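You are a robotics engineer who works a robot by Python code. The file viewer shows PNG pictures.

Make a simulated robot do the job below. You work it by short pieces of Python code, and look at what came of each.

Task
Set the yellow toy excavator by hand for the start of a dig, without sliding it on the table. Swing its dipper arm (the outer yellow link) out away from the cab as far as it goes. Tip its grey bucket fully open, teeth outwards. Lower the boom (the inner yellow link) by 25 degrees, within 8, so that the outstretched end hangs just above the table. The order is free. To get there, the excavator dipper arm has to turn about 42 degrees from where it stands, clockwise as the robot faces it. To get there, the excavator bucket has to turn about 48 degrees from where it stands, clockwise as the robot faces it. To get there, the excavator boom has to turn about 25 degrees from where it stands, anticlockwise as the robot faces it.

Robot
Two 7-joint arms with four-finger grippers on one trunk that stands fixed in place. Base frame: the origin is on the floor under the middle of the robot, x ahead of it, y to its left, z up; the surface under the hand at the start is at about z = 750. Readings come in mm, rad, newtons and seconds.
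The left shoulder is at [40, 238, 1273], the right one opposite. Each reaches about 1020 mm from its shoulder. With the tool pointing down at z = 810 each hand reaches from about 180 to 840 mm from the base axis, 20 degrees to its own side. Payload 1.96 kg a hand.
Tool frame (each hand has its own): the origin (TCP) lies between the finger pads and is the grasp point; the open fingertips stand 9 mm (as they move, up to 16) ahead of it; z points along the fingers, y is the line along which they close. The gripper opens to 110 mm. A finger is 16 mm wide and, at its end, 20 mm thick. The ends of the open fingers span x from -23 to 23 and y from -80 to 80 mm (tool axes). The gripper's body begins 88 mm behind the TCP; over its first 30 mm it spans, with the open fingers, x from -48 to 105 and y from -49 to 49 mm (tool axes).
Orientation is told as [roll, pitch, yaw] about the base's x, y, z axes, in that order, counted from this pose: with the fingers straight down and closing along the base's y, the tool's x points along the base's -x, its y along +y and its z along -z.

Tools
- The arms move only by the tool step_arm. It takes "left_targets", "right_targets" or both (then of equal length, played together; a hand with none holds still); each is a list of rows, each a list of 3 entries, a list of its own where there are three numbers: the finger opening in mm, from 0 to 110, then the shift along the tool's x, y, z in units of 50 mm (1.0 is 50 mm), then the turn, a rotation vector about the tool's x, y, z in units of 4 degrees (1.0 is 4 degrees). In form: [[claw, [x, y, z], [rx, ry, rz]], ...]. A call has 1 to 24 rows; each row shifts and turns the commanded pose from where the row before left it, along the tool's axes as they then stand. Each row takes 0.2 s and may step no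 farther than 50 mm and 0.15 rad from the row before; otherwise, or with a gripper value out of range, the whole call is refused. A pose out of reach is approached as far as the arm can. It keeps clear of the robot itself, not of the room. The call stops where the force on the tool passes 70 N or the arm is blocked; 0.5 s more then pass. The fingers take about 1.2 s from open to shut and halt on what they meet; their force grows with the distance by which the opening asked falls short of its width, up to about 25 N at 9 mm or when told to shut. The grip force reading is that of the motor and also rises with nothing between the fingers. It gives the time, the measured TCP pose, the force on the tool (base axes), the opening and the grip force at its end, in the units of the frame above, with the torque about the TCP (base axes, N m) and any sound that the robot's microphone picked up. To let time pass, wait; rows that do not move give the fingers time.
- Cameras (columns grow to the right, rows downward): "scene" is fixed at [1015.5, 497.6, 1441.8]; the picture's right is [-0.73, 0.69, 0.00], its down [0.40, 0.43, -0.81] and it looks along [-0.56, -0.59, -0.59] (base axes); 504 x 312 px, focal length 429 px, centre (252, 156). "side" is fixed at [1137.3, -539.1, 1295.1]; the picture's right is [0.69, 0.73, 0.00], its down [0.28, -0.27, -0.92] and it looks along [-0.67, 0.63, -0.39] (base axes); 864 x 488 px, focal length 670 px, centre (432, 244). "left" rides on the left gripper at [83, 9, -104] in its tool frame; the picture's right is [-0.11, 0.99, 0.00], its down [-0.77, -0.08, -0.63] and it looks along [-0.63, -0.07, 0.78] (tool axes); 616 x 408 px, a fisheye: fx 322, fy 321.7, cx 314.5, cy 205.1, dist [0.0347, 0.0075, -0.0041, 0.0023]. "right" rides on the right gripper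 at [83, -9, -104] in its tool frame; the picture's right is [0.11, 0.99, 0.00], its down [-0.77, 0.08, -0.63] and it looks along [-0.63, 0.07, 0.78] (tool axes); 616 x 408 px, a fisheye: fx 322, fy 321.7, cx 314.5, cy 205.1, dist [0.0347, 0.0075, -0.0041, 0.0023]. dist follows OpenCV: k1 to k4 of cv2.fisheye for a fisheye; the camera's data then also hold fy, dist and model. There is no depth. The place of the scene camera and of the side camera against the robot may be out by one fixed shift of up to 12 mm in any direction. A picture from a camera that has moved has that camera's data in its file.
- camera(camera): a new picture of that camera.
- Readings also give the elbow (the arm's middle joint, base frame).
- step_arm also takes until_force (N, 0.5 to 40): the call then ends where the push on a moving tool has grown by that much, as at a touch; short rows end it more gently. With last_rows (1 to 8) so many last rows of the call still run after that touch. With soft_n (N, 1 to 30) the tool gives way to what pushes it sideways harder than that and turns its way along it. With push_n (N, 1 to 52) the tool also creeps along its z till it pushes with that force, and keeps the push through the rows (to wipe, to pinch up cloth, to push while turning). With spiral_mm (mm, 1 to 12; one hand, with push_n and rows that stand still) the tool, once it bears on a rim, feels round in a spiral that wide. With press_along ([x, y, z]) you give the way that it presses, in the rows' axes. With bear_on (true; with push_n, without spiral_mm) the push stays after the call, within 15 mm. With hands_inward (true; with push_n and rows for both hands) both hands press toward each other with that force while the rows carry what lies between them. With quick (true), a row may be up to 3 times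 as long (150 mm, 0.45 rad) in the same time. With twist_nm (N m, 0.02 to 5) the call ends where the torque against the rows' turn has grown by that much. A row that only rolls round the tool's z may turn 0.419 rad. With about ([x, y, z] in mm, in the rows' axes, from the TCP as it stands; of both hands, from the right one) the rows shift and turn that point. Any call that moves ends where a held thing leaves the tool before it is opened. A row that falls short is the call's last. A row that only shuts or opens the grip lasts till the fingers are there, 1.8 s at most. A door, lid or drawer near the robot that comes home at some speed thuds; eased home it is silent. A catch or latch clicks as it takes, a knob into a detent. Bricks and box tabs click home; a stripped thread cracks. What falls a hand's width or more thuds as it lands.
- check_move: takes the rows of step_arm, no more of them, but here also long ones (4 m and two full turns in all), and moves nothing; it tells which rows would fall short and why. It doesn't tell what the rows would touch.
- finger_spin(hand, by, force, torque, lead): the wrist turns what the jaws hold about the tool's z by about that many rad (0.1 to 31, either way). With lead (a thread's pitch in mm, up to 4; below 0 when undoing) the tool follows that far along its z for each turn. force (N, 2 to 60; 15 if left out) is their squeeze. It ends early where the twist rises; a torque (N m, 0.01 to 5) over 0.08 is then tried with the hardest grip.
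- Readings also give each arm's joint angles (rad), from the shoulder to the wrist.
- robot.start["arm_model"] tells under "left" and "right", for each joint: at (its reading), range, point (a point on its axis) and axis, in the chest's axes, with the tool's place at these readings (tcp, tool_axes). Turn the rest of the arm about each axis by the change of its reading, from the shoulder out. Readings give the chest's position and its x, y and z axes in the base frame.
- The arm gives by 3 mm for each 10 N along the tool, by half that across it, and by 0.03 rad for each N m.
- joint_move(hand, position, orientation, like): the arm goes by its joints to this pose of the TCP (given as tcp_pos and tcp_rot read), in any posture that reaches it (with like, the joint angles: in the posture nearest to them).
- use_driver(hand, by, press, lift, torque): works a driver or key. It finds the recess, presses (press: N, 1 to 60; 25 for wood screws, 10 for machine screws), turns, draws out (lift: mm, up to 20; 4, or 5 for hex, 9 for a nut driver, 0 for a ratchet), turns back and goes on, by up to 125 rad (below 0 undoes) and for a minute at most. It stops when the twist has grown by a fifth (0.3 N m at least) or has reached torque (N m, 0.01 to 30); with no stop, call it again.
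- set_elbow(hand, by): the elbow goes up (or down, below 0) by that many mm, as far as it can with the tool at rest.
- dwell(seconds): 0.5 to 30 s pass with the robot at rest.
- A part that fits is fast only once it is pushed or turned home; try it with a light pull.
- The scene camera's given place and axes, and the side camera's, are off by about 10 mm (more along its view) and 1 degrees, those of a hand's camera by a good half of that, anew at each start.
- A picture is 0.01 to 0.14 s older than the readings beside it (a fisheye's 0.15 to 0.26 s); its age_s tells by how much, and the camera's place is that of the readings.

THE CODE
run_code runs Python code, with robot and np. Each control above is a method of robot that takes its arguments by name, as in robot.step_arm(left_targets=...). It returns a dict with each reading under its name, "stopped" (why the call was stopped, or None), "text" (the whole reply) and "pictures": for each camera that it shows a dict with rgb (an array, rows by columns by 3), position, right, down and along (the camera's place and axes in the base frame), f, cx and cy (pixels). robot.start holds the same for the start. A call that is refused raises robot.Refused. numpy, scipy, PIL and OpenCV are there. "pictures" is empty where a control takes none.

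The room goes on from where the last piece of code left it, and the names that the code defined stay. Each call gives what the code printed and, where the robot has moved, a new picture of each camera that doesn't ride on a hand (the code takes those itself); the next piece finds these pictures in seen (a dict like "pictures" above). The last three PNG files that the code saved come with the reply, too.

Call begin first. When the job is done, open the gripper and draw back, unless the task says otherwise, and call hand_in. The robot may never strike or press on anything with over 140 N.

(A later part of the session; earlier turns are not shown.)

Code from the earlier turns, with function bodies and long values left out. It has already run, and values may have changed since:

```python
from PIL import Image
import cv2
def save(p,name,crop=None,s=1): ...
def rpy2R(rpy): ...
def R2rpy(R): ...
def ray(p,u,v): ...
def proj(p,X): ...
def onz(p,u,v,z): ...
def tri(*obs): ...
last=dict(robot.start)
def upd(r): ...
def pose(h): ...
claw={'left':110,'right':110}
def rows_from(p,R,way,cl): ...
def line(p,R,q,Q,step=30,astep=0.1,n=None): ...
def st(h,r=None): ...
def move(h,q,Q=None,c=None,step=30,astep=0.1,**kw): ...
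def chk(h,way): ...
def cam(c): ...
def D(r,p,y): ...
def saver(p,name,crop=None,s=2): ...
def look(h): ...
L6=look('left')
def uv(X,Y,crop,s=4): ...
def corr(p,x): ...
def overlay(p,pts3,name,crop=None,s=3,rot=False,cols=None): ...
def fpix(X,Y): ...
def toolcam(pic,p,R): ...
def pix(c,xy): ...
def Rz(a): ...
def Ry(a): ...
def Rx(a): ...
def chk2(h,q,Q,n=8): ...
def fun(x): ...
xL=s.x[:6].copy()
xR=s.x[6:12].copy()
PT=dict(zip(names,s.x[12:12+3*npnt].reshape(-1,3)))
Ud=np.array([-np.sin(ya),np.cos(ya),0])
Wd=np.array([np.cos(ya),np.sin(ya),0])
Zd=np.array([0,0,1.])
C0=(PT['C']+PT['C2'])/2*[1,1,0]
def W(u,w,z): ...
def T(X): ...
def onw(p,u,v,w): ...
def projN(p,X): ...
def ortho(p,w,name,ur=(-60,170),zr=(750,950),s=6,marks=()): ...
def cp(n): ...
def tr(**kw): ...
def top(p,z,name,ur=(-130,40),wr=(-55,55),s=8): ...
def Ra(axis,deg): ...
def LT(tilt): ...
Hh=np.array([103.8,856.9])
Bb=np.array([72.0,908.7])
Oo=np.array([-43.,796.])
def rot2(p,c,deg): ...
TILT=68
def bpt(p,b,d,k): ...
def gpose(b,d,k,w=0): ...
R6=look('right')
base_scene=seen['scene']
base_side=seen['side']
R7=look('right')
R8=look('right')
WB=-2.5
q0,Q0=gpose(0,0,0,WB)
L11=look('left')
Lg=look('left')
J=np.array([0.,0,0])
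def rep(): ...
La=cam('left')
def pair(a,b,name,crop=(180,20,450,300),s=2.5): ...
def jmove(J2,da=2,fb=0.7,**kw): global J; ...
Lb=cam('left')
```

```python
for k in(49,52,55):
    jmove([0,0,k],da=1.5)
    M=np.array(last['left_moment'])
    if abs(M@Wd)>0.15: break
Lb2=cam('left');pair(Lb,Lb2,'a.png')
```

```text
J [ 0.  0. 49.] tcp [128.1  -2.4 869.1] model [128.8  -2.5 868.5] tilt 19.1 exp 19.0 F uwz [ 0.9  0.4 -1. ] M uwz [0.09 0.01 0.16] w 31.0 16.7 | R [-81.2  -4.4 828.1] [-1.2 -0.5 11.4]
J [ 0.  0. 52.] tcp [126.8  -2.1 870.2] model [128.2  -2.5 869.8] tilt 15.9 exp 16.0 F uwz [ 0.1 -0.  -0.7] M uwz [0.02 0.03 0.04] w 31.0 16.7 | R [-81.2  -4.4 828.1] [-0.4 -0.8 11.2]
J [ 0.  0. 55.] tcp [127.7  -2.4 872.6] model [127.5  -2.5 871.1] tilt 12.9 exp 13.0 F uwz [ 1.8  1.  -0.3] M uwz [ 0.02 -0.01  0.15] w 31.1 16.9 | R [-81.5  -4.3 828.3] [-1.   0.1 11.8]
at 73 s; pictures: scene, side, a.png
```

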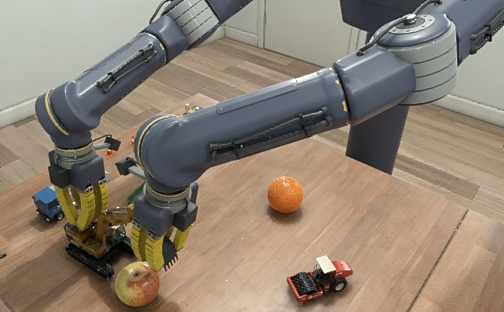

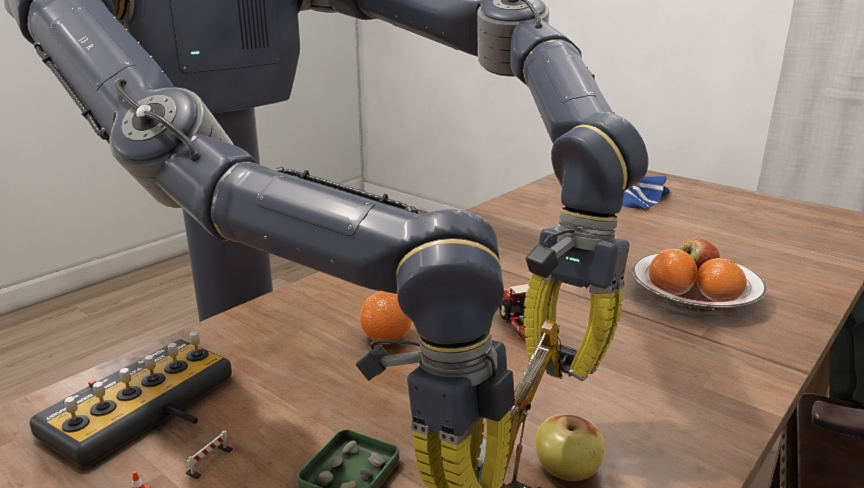

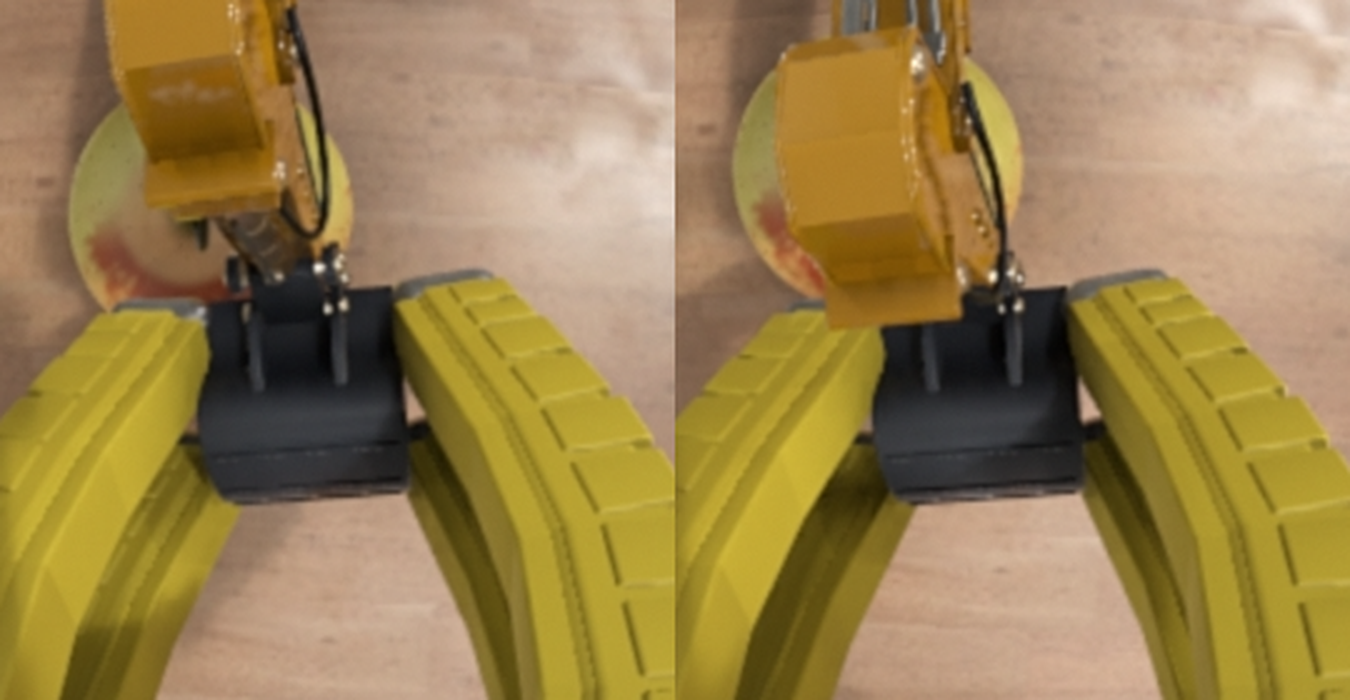

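```python
q=corr(Lb2,xL)
print(T(q['position']))
mk=[(q,W(*(T(PT[k])+[0,-2,0])),'red') for k in('A','B','Cb','F','H','C','blk')]
overlay(Lb2,mk,'a.png',(180,0,400,200),5)
pair(base_side,seen['side'],'b.png',(480,300,620,488),5)
```

```text
[  67.727  -18.742 1000.983]
at 73 s; pictures: a.png, b.png
```

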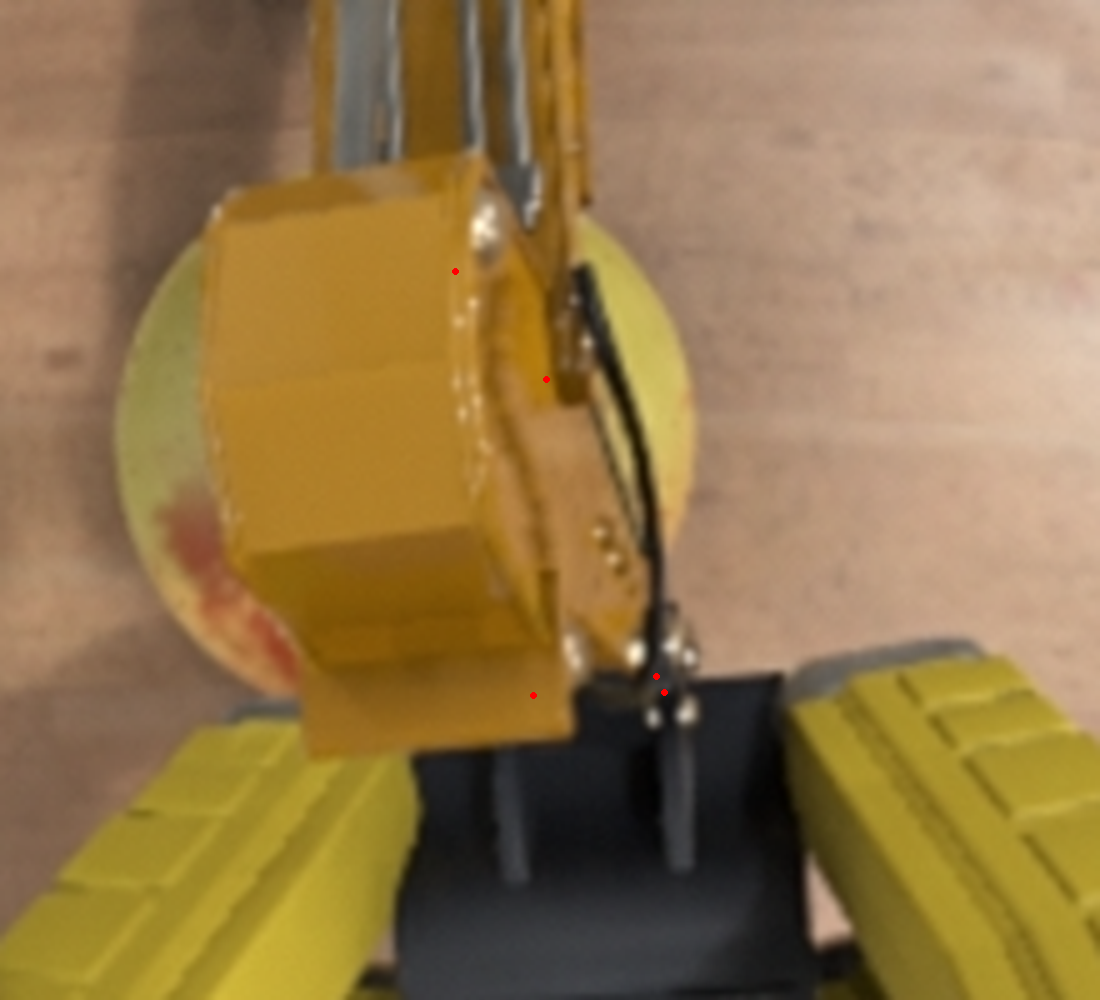

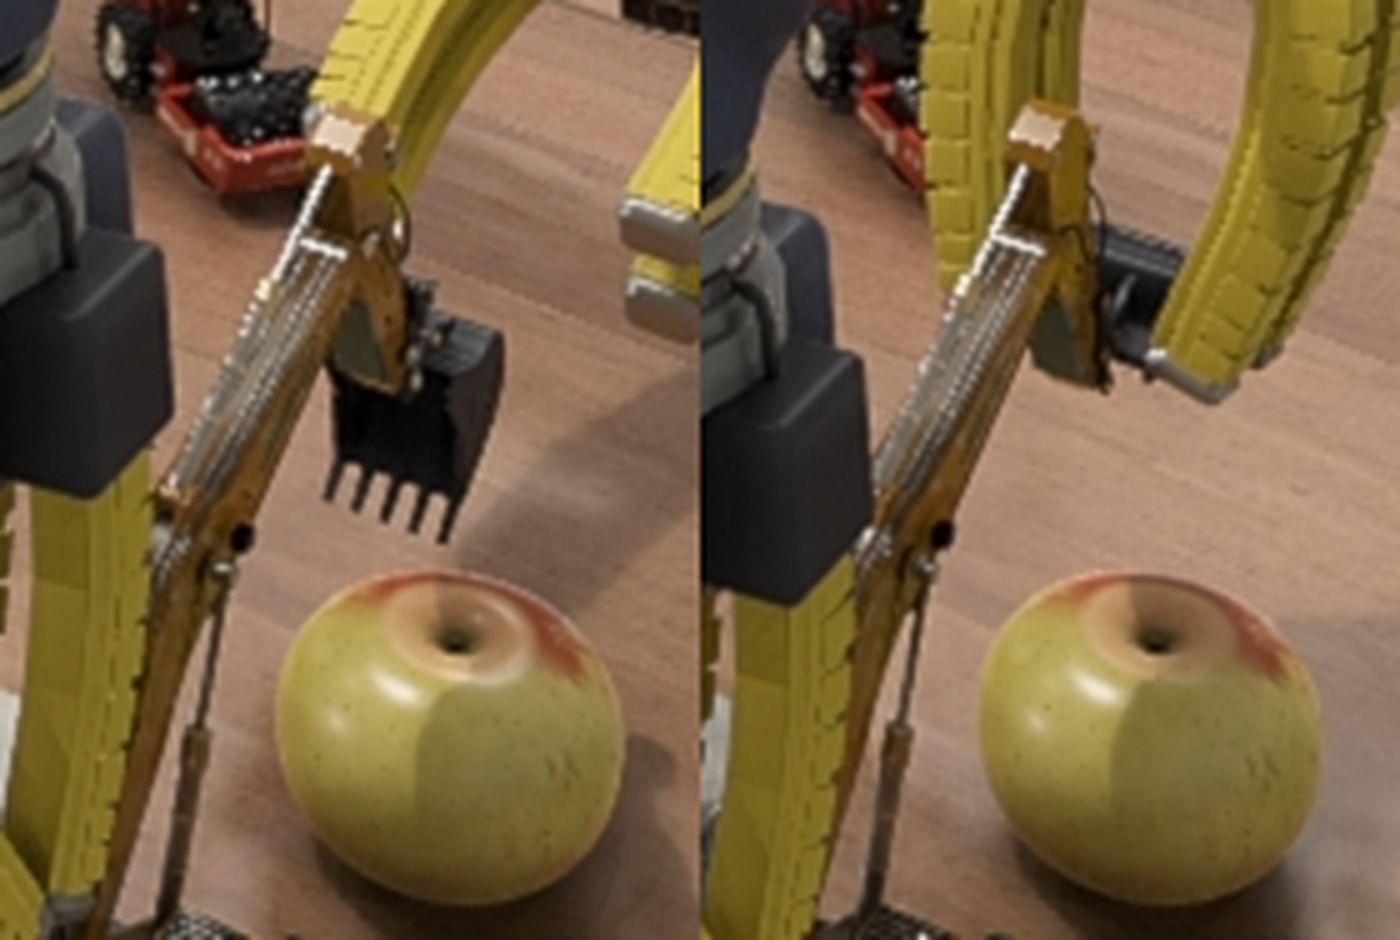

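```python
def mavg(n=6):
    Ms=[];Fs=[]
    for i in range(n):
        r=upd(robot.dwell(seconds=0.5));Ms.append(r['left_moment']);Fs.append(r.get('left_mean force',r['left_ft_force']))
    M=np.mean(Ms,0);F=np.mean(Fs,0);p=T(pose('left')[0]);Fu,Fz=F@Ud,F[2]
    def mom(c): d=(p[[0,2]]-c)/1000;return round(M@Wd+d[0]*Fz-d[1]*Fu,3)
    print('   avg F uwz',np.round([Fu,F@Wd,Fz],2),'Mw',round(M@Wd,3),'about H,B,O',mom(bpt(Hh,J[0],J[1],0)),mom(rot2(Bb,Oo,J[0])),mom(Oo))
    return M@Wd,np.hypot(Fu,Fz)
mavg(4)
for k in(57,59,61):
    jmove([0,0,k],da=1);m,f=mavg(4)
    if abs(m)>0.08 or f>3.5: break
Lb3=cam('left');pair(Lb2,Lb3,'a.png')
```

```text
avg F uwz [ 1.93  1.19 -0.7 ] Mw -0.015 about H,B,O -0.063 0.015 -0.284
J [ 0.  0. 57.] tcp [127.1  -3.1 873.1] model [127.   -2.5 871.9] tilt 11.3 exp 11.0 F uwz [0.8 0.1 0.2] M uwz [-0.01 -0.07  0.02] w 32.2 17.6 | R [-81.5  -4.3 828.2] [-1.2  0.3 11.5]
   avg F uwz [0.85 0.15 0.56] Mw -0.104 about H,B,O -0.105 -0.043 -0.074
at 78 s; pictures: scene, side, a.png
```

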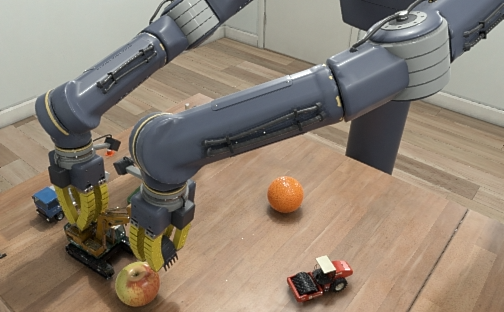

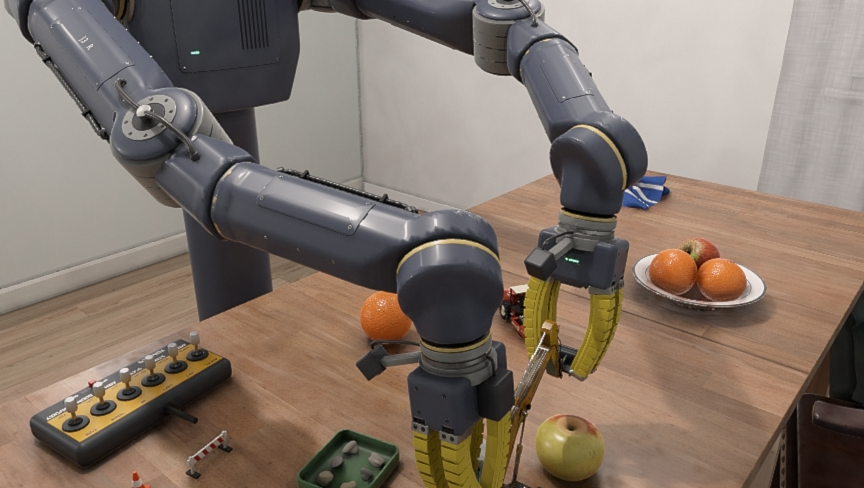

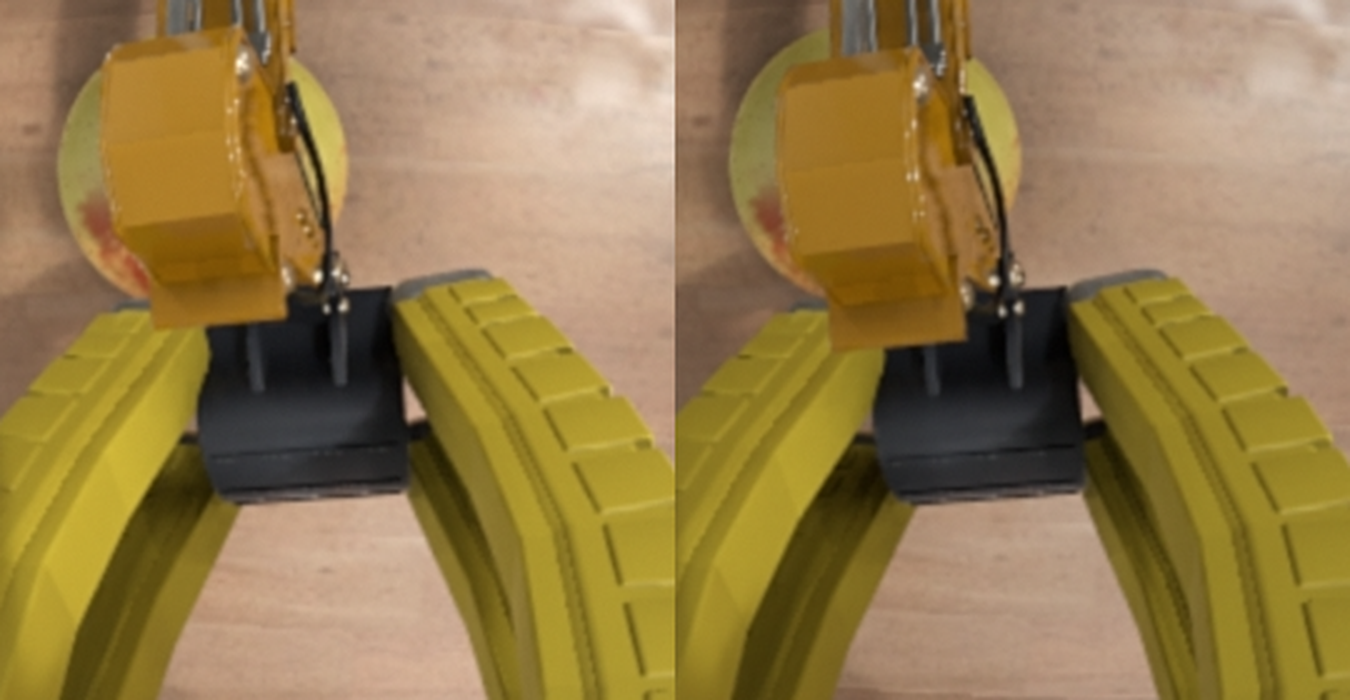

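```python
jmove([0,0,53],da=2)
p,R=pose('left')
chk('left',[gpose(*j,WB) for j in[(-5,8,53),(-10,16,53),(-15,24,53),(-21,34,53),(-21,42,53),(-21,48,53),(-25,48,53)]])
jmove([-5,8,53],da=1.5);mavg(2)
jmove([-10,16,53],da=1.5);mavg(2)
Lc1=cam('left');pair(Lb3,Lc1,'a.png',(180,0,450,300))
```

```text
J [ 0.  0. 53.] tcp [128.6  -3.  871.4] model [128.   -2.5 870.2] tilt 15.0 exp 15.0 F uwz [-0.6  0.3 -0.6] M uwz [0.03 0.02 0.04] w 31.5 16.1 | R [-81.2  -4.3 828.1] [-0.5 -0.4 11.6]
every row is in reach
J [-5.  8. 53.] tcp [138.6   0.1 864.8] model [139.3  -2.5 862.8] tilt 11.9 exp 12.0 F uwz [-0.6 -1.2 -0.5] M uwz [ 0.02  0.01 -0.08] w 31.5 16.6 | R [-81.   -5.7 827.3] [-0.4 -0.5 10.6]
   avg F uwz [ 0.92 -0.59 -0.9 ] Mw 0.012 about H,B,O -0.023 -0.008 -0.214
J [-10.  16.  53.] tcp [148.7  -3.4 854.6] model [149.5  -2.5 854.6] tilt 9.0 exp 9.0 F uwz [-1.1  1.4 -0.2] M uwz [ 0.   -0.02  0.28] w 31.5 16.8 | R [-79.9  -4.7 827.9] [ 0.6 -1.  11.3]
   avg F uwz [-0.2   1.47 -0.3 ] Mw -0.037 about H,B,O -0.04 -0.061 -0.084
at 86 s; pictures: scene, side, a.png
```

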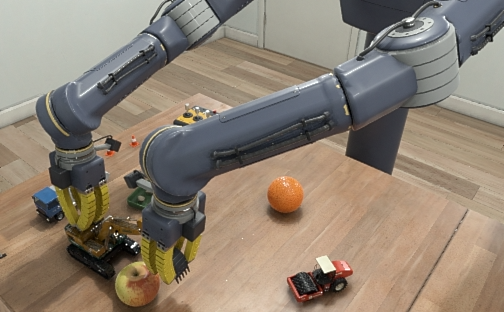

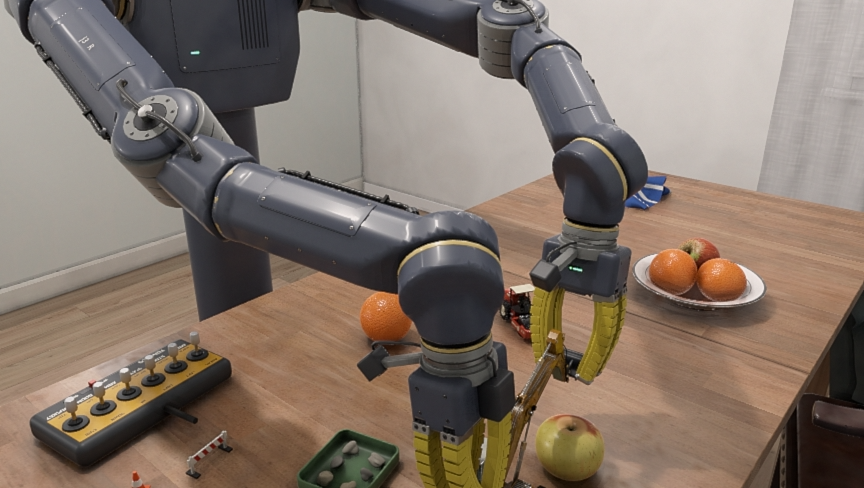

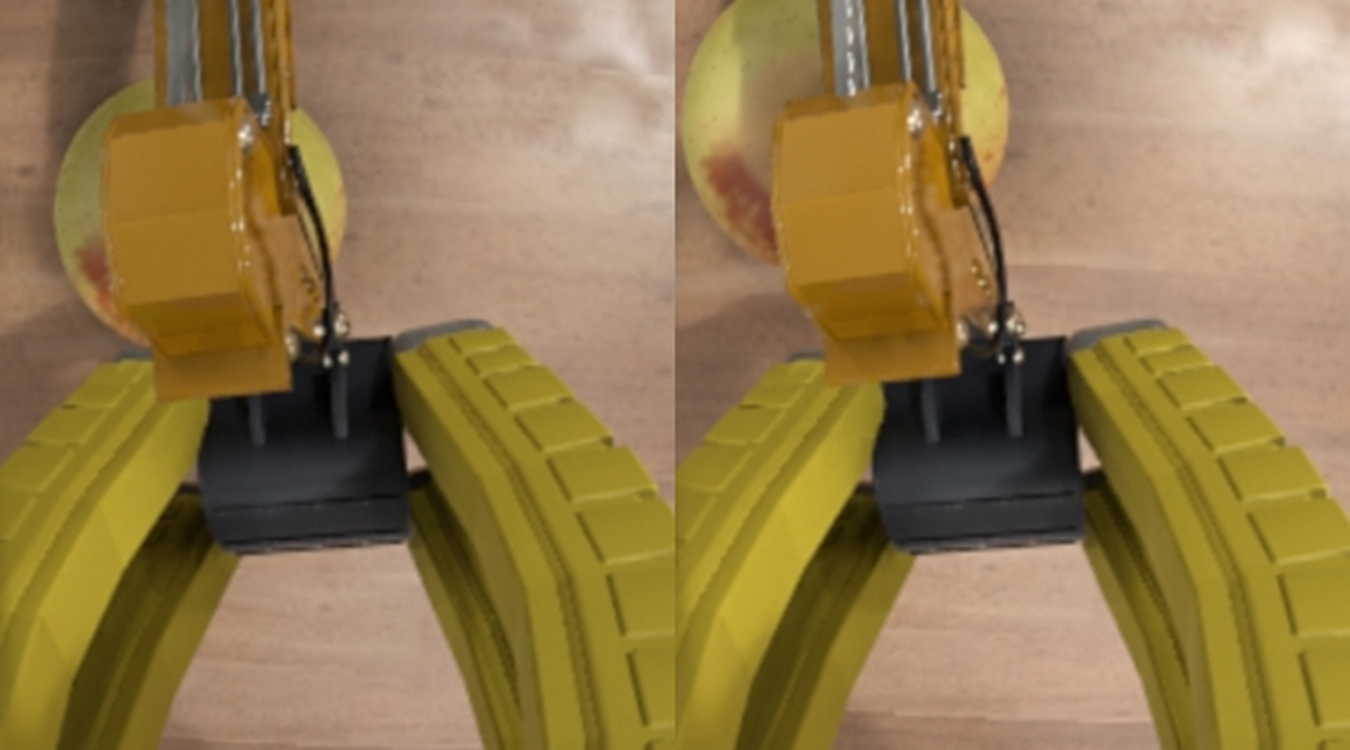

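```python
jmove([-15,24,53],da=1.5);mavg(2)
jmove([-20,33,53],da=1.5);mavg(2)
Lc2=cam('left');pair(Lc1,Lc2,'a.png',(180,0,450,300))
R9=cam('right');pair(R8,R9,'b.png',(60,0,560,240),1.6)
```

```text
J [-15.  24.  53.] tcp [158.9  -4.3 846.4] model [158.5  -2.5 845.9] tilt 6.1 exp 6.0 F uwz [-0.5  0.5 -0. ] M uwz [-0.01 -0.    0.2 ] w 31.5 16.7 | R [-79.9  -4.7 827.8] [ 1.  -0.5 11. ]
   avg F uwz [ 0.56  0.91 -0.72] Mw 0.034 about H,B,O 0.009 0.006 -0.138
J [-20.  33.  53.] tcp [166.8  -0.8 838.4] model [166.8  -2.5 837.7] tilt 1.9 exp 2.0 F uwz [-0.9 -0.8  0. ] M uwz [ 0.01 -0.08 -0.03] w 31.5 17.3 | R [-79.8  -5.  827.7] [ 0.9 -1.4 11.4]
   avg F uwz [-0.81 -0.95 -0.01] Mw -0.018 about H,B,O -0.003 -0.038 0.014
at 92 s; pictures: scene, side, a.png, b.png
```

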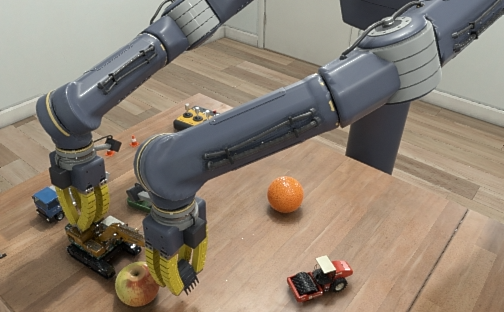

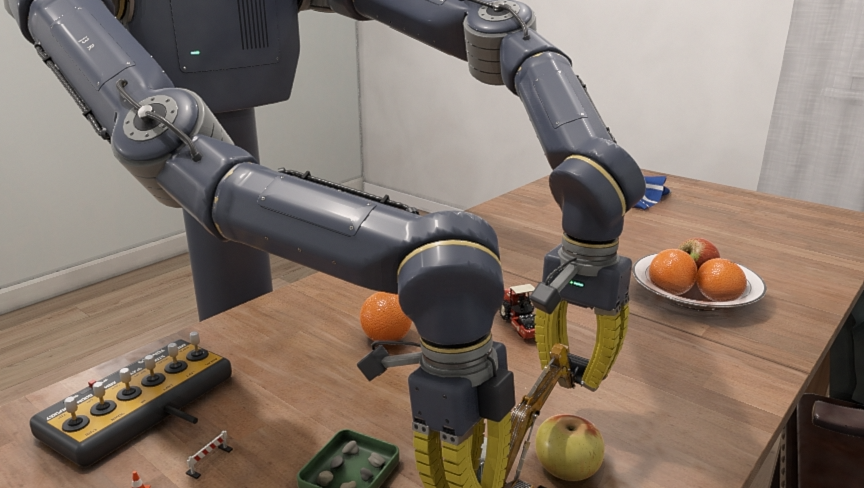

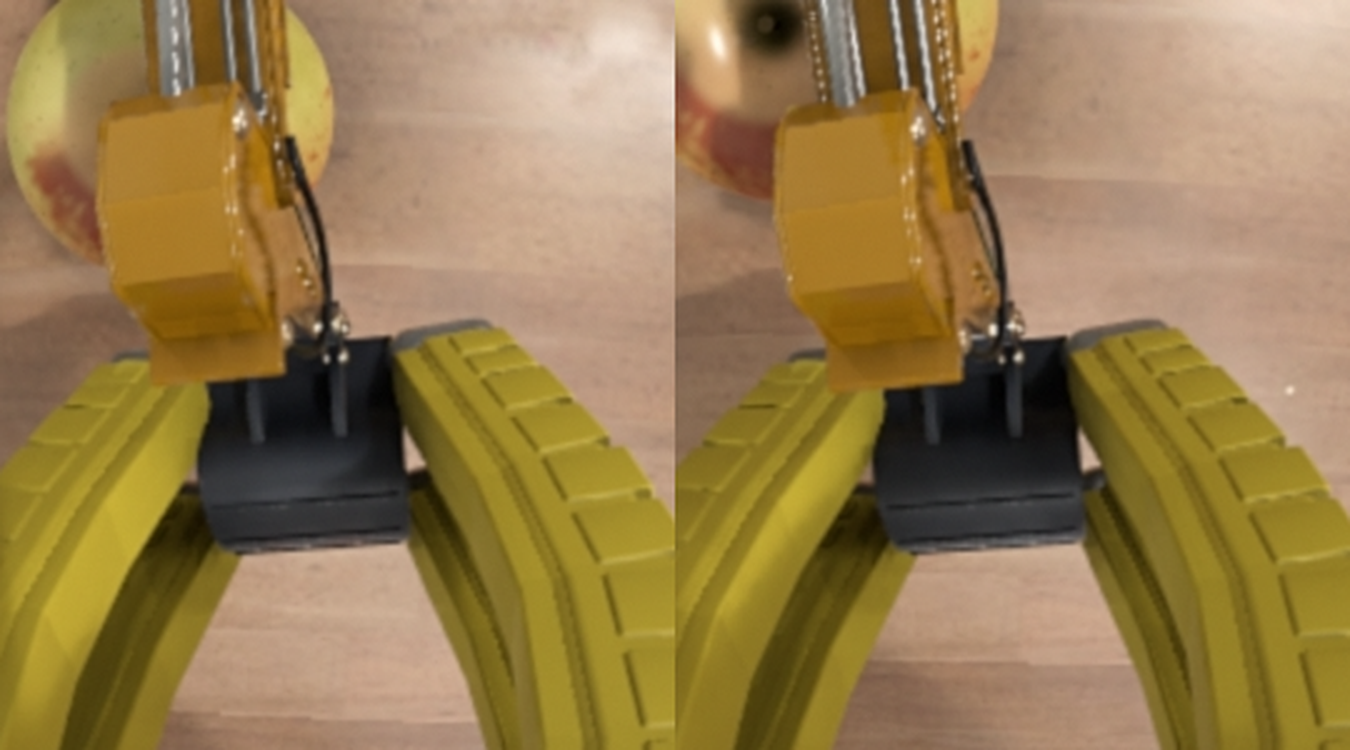

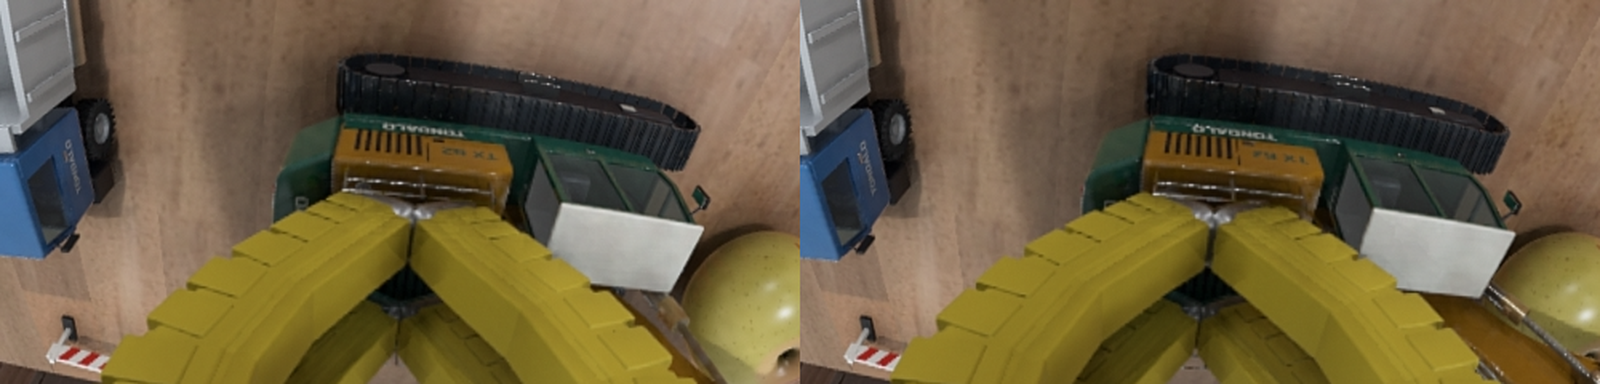

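```python
def rect(p,z,ur,wr,s=3):
    us=ur[1]-np.arange(int((ur[1]-ur[0])*s))/s;ws=wr[1]-np.arange(int((wr[1]-wr[0])*s))/s
    UU,WW=np.meshgrid(us,ws);X=C0+UU[...,None]*Ud+WW[...,None]*Wd+z*Zd
    a,b=projN(p,X);return cv2.remap(p['rgb'],a.astype('f4'),b.astype('f4'),cv2.INTER_CUBIC)
def shift(pa,pb,z,ur,wr,s=4,m=8):
    a=rect(pa,z,ur,wr,s).mean(2).astype('f4');b=rect(pb,z,(ur[0]-m,ur[1]+m),(wr[0]-m,wr[1]+m),s).mean(2).astype('f4')
    a=cv2.GaussianBlur(a,(0,0),1.5)-cv2.GaussianBlur(a,(0,0),12);b=cv2.GaussianBlur(b,(0,0),1.5)-cv2.GaussianBlur(b,(0,0),12)
    c=cv2.matchTemplate(b,a,cv2.TM_CCOEFF_NORMED);_,v,_,(x,y)=cv2.minMaxLoc(c)
    return (m-x/s,m-y/s,round(v,2))
def toyshift(pa,pb):
    a,b=corr(pa,xR),corr(pb,xR)
    print('table',shift(a,b,749,(-190,-130),(-70,-10)),shift(a,b,749,(0,60),(-75,-50)),'track rear',shift(a,b,770,(-110,-75),(-50,-32)),'track front',shift(a,b,770,(-15,22),(-50,-32)),'cab',shift(a,b,824,(-52,-4),(-40,-18)))
toyshift(R6,R7);toyshift(R6,R8);toyshift(R6,R9);toyshift(R8,R9)
pair(base_scene,seen['scene'],'a.png',(50,205,150,295),7)
```

```text
table (8.0, -3.75, 0.93) (0.75, 0.5, 0.92) track rear (0.75, 0.25, 0.68) track front (0.75, 0.25, 0.86) cab (0.75, 0.5, 0.9)
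table (8.0, -3.25, 0.94) (-0.5, 1.0, 0.91) track rear (-0.5, 1.0, 0.62) track front (0.0, 0.75, 0.85) cab (0.0, 1.0, 0.89)
table (8.0, -3.5, 0.93) (-0.25, 0.75, 0.92) track rear (3.5, 0.75, 0.61) track front (3.5, 0.75, 0.85) cab (4.0, 1.0, 0.89)
table (0.25, -0.25, 0.99) (0.25, -0.25, 0.9) track rear (4.0, -0.5, 0.69) track front (3.5, -0.25, 0.88) cab (4.0, 0.0, 0.97)
at 92 s; pictures: a.png
```

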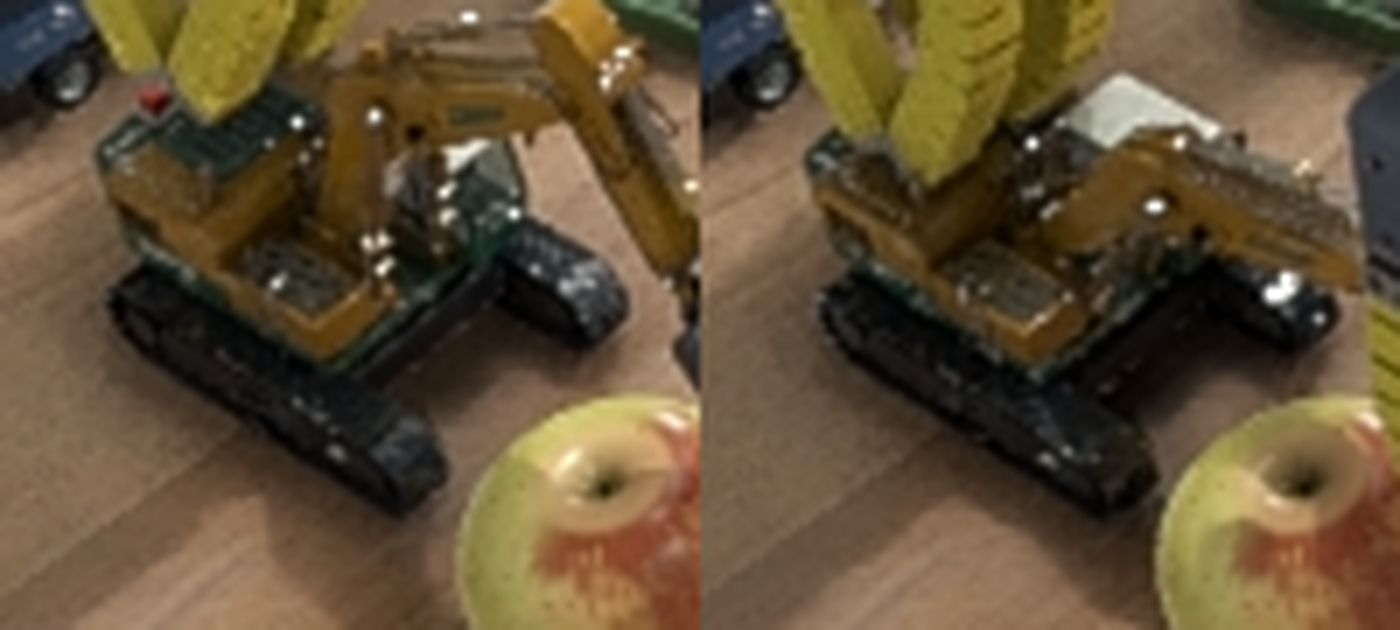

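```python
upd(robot.step_arm(left_targets=[[52,[0,0,0],[0,0,0]]]*4));claw['left']=52
Lrel=look('left');st('left')
p,R=pose('left');move('left',p-R[:,2]*30,R,step=10)
move('left',W(185,-10,960),LT(10),step=20)
pair(Lc2,Lrel,'c.png',(180,0,450,300))
VIEW=(W(105,-110,865),D(0,-42,12.5))
p,R=pose('left')
mid=(W(150,-120,980),D(0,-25,40))
chk('left',line(p,R,*mid,n=5)+line(*mid,*VIEW,n=5))
```

```text
left t 94.0 pos [759.5  72.  838.7] rpy [ -0.2   1.9 102.2] F [-0.9, -0.3, 0.1] M [-0.05, 0.03, -0.01] w 53.4 gf 3.1 stop None
left t 95.4 pos [758.4  72.2 870.1] rpy [ -0.2   1.9 102.2] F [0.3, -0.6, 0.1] M [0.03, -0.03, 0.02] w 53.4 gf 3.1 stop None
left t 96.9 pos [746.4  86.1 958.8] rpy [  0.1   9.9 102.8] F [-0.1, -0.4, 0.4] M [0.04, -0.01, 0.01] w 53.4 gf 3.3 stop None
every row is in reach
at 97 s; pictures: scene, side, c.png
```

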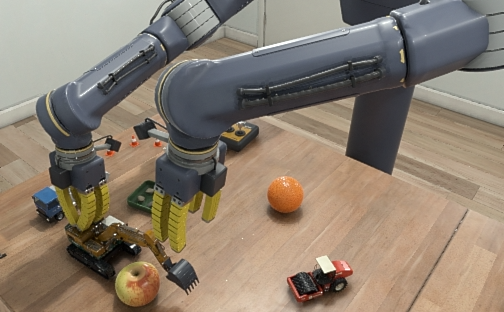

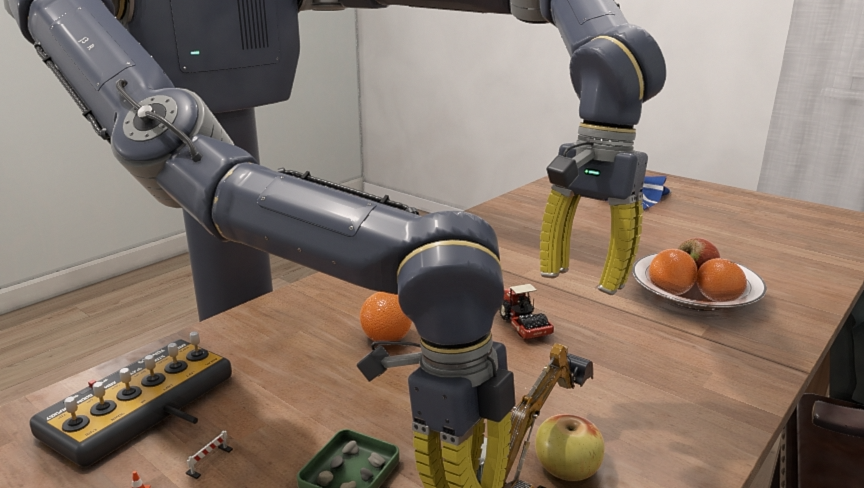

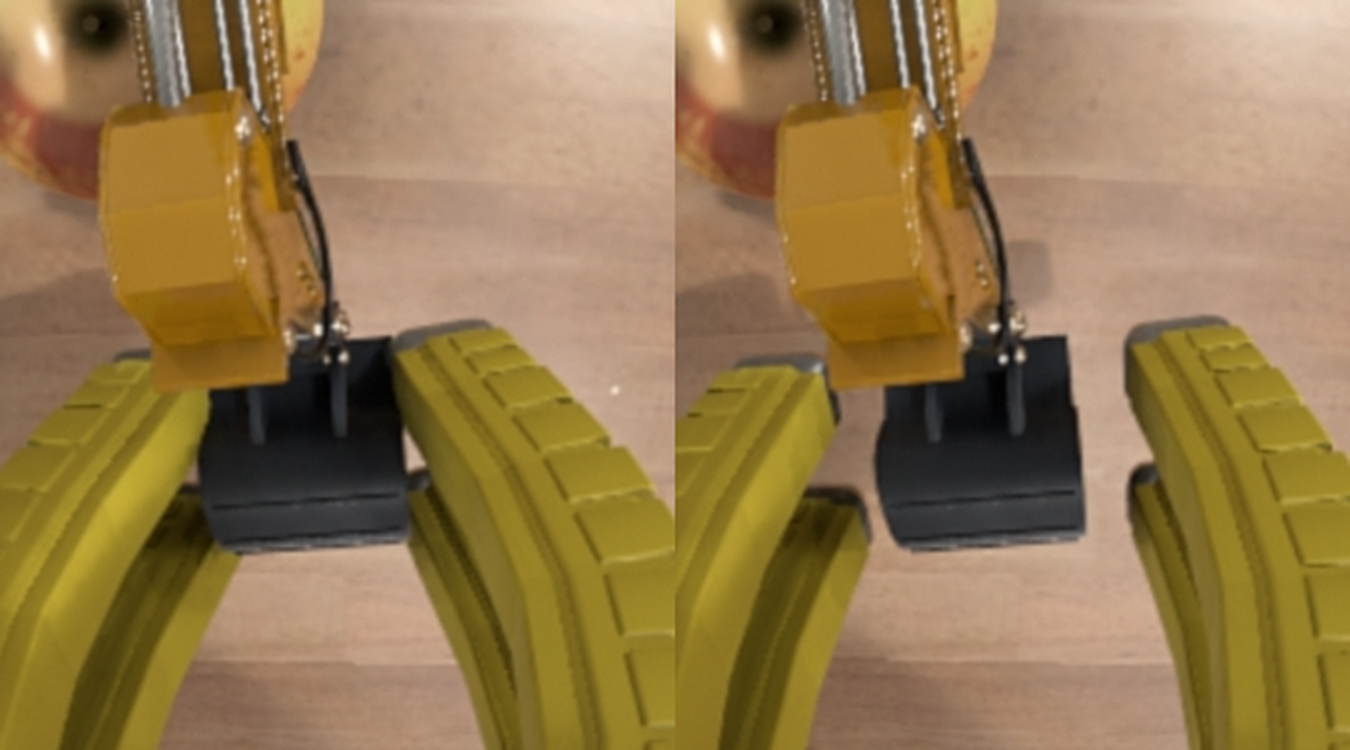

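```python
move('left',*mid,c=110)
move('left',*VIEW,step=20)
V1=look('left');st('right')
ortho(corr(V1,xL),-8,'a.png',(-40,220),(750,910),6)
move('left',W(55,-110,865),VIEW[1],step=20)
V2=look('left')
ortho(corr(V2,xL),-8,'b.png',(-60,200),(750,910),6)
```

```text
left t 100.0 pos [647.3  31.8 978.7] rpy [ -0.1 -25.   39.8] F [-0.7, -0.1, -0.5] M [0.01, 0.0, -0.01] w 109.5 gf 0.1 stop None
left t 101.8 pos [666.5 -11.5 867. ] rpy [ -0.2 -42.1  12.7] F [-0.9, 0.8, -0.7] M [0.02, -0.02, 0.01] w 109.5 gf 0.0 stop None
right t 102.3 pos [ 809.3 -170.1  827.7] rpy [ 0.  -6.9 12.5] F [-0.8, -0.2, 11.3] M [0.0, 0.16, 0.06] w 2.2 gf 19.7 stop None
left t 103.2 pos [677.5 -60.9 863.1] rpy [  0.3 -41.8  12.4] F [-0.4, -0.2, -0.2] M [0.05, -0.01, 0.02] w 109.5 gf 0.2 stop None
at 104 s; pictures: scene, side, a.png, b.png
```

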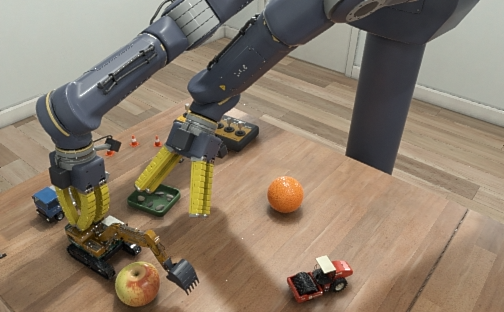

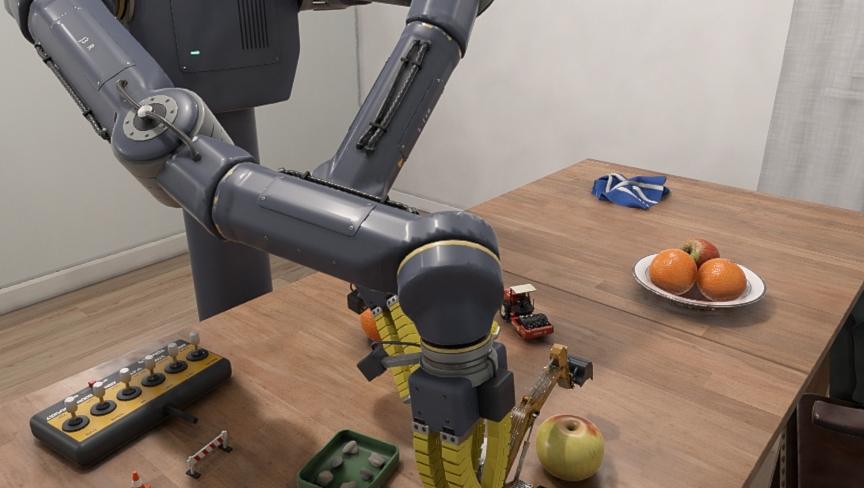

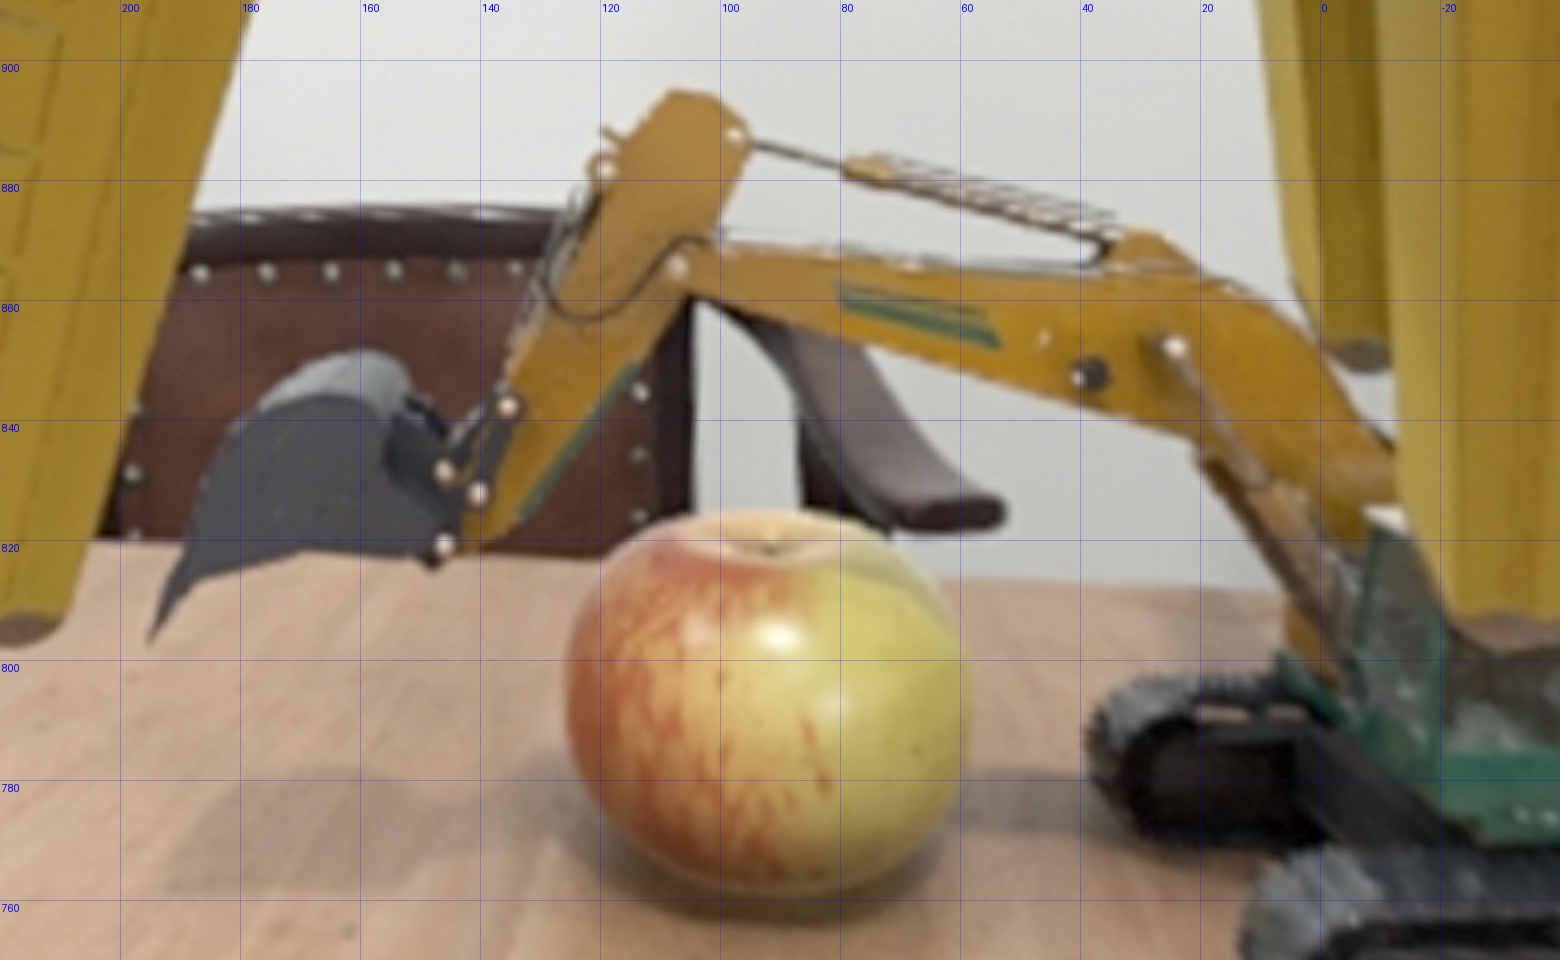

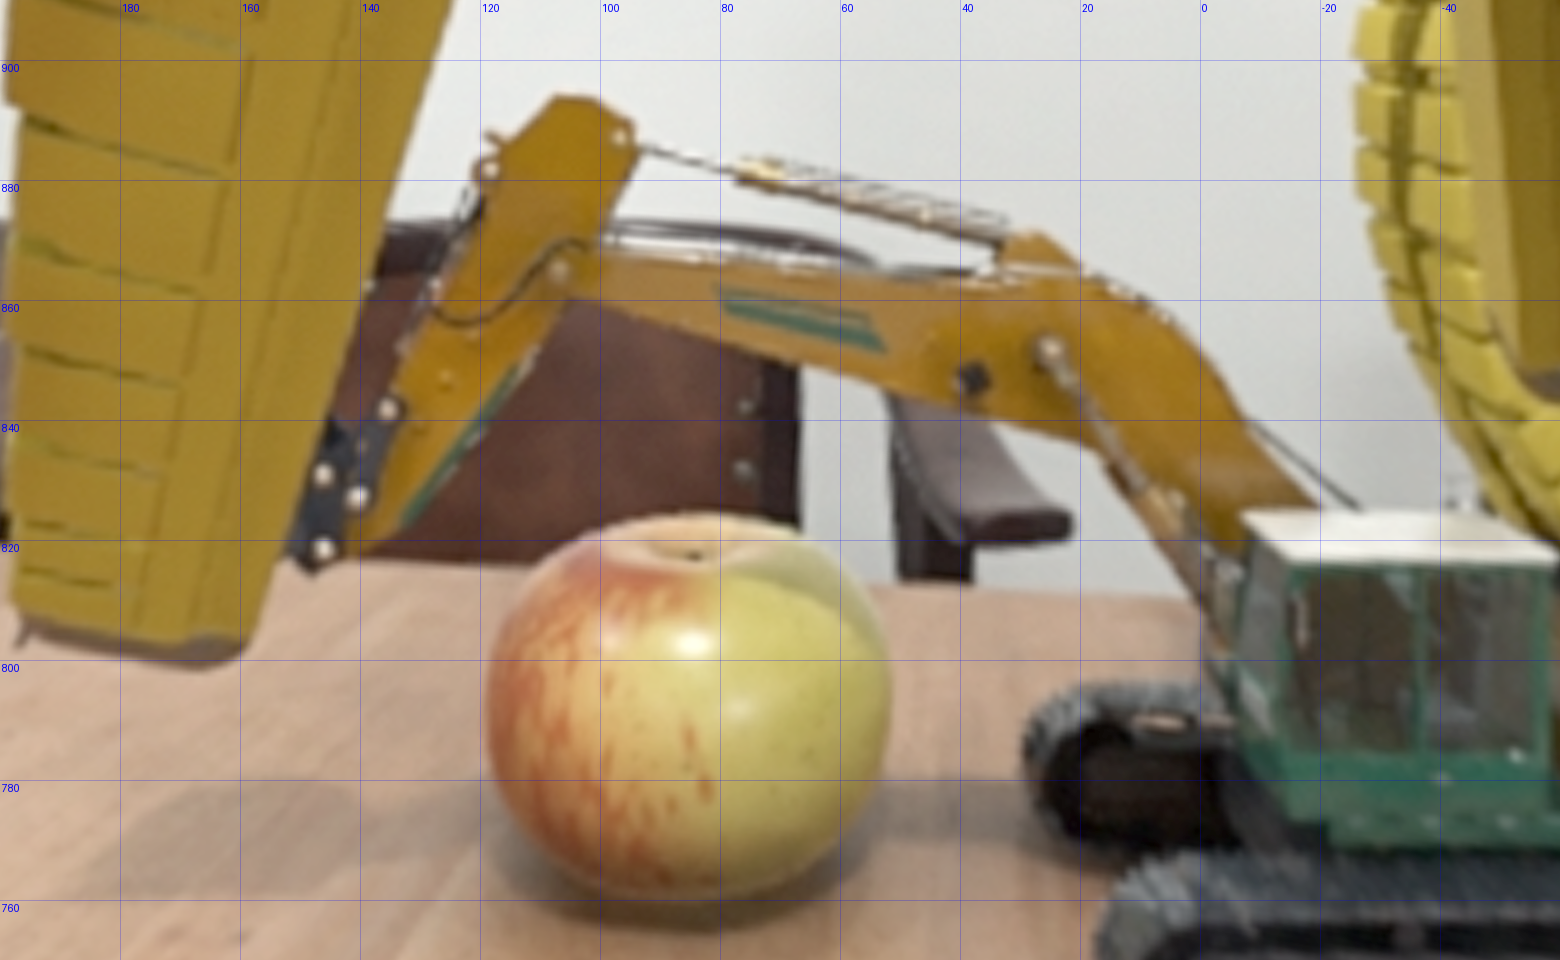

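```python
wk=dict(A=-5.2,B=-5.9,Cb=-5.1,E=-8.2,F=-7.5,G=-8.1,H=-7.4,T=-14.5,C=-11.9,blk=-8.7)
def picks(pic,w,u1,z1,d,s=6,dw=0):
    q=corr(pic,xL);out={}
    for k,(X,Y) in d.items():
        out[k]=onw(q,*proj(q,W(u1-X/s,w,z1-Y/s)),wk[k]+dw)[[0,2]]
    return out
S0={k:T(PT[k])[[0,2]] for k in wk}
S0b=picks(L6,-6,170,950,dict(A=(622,107),B=(586,243),Cb=(497,159),E=(354,437),F=(419,499),G=(327,522),H=(393,559),C=(1029,481),blk=(943,487)))
S0b['T']=S0['T']+S0b['H']-S0['H']
S1=picks(V1,-8,220,910,dict(A=(735,134),B=(678,266),Cb=(604,168),E=(507,405),F=(479,493),G=(445,469),H=(445,545),T=(150,642),C=(1176,346),blk=(1091,375)),dw=-1)
S2=picks(V2,-8,200,910,dict(A=(620,137),B=(560,269),Cb=(489,170),E=(388,409),F=(358,497),G=(324,473),H=(324,549),C=(1052,349),blk=(975,379),T=(18,645)),dw=-1)
def proc(Sa,Sb,ks):
    a=np.array([Sa[k] for k in ks])@[1,1j];b=np.array([Sb[k] for k in ks])@[1,1j]
    c=np.sum((b-b.mean())*np.conj(a-a.mean()));return np.degrees(np.angle(c)),abs(c)/np.sum(abs(a-a.mean())**2)
def angles(Sa,Sb):
    b,sb=proc(Sa,Sb,['C','blk','B']);d,sd=proc(Sa,Sb,['A','B','Cb','F','H']);k,sk=proc(Sa,Sb,['H','G','T'])
    print('boom %.1f dipper %.1f bucket %.1f  scales %.3f %.3f %.3f'%(b,d-b,k-d,sb,sd,sk));return b,d-b,k-d
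for Sa in(S0,S0b):
    for Sb in(S1,S2): 
        b,_,_=angles(Sa,Sb)
        a_=np.mean([Sa[k] for k in('C','blk','B')],0)@[1,1j];b_=np.mean([Sb[k] for k in('C','blk','B')],0)@[1,1j]-3.7
        e=np.exp(1j*np.radians(b));print('  O',np.round((b_-e*a_)/(1-e),1))
print(S1);print(S2)
```

```text
boom -19.9 dipper 28.1 bucket 53.3  scales 0.997 1.002 0.996
  O (-34.5+797.4j)
boom -20.0 dipper 28.4 bucket 53.4  scales 1.004 1.008 1.000
  O (-36.2+798.7j)
boom -19.8 dipper 28.3 bucket 52.8  scales 0.995 0.994 0.988
  O (-37.9+798.1j)
boom -19.8 dipper 28.5 bucket 52.8  scales 1.002 0.999 0.993
  O (-39.6+799.4j)
{'A': array([ 97.318, 887.622]), 'B': array([106.933, 865.538]), 'Cb': array([119.316, 881.908]), 'E': array([135.43 , 842.757]), 'F': array([140.128, 827.971]), 'G': array([145.722, 832.118]), 'H': array([145.793, 819.291]), 'T': array([192.693, 805.845]), 'C': array([ 26.003, 853.179]), 'blk': array([ 38.761, 847.828])}
{'A': array([ 96.871, 887.137]), 'B': array([106.837, 865.048]), 'Cb': array([118.889, 881.592]), 'E': array([135.004, 842.08 ]), 'F': array([140.186, 827.3  ]), 'G': array([145.649, 831.442]), 'H': array([145.872, 818.621]), 'C': array([ 25.582, 852.636]), 'blk': array([ 37.727, 847.147]), 'T': array([193.01 , 805.272])}
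at 104 s; pictures: none, as the robot has not moved
```

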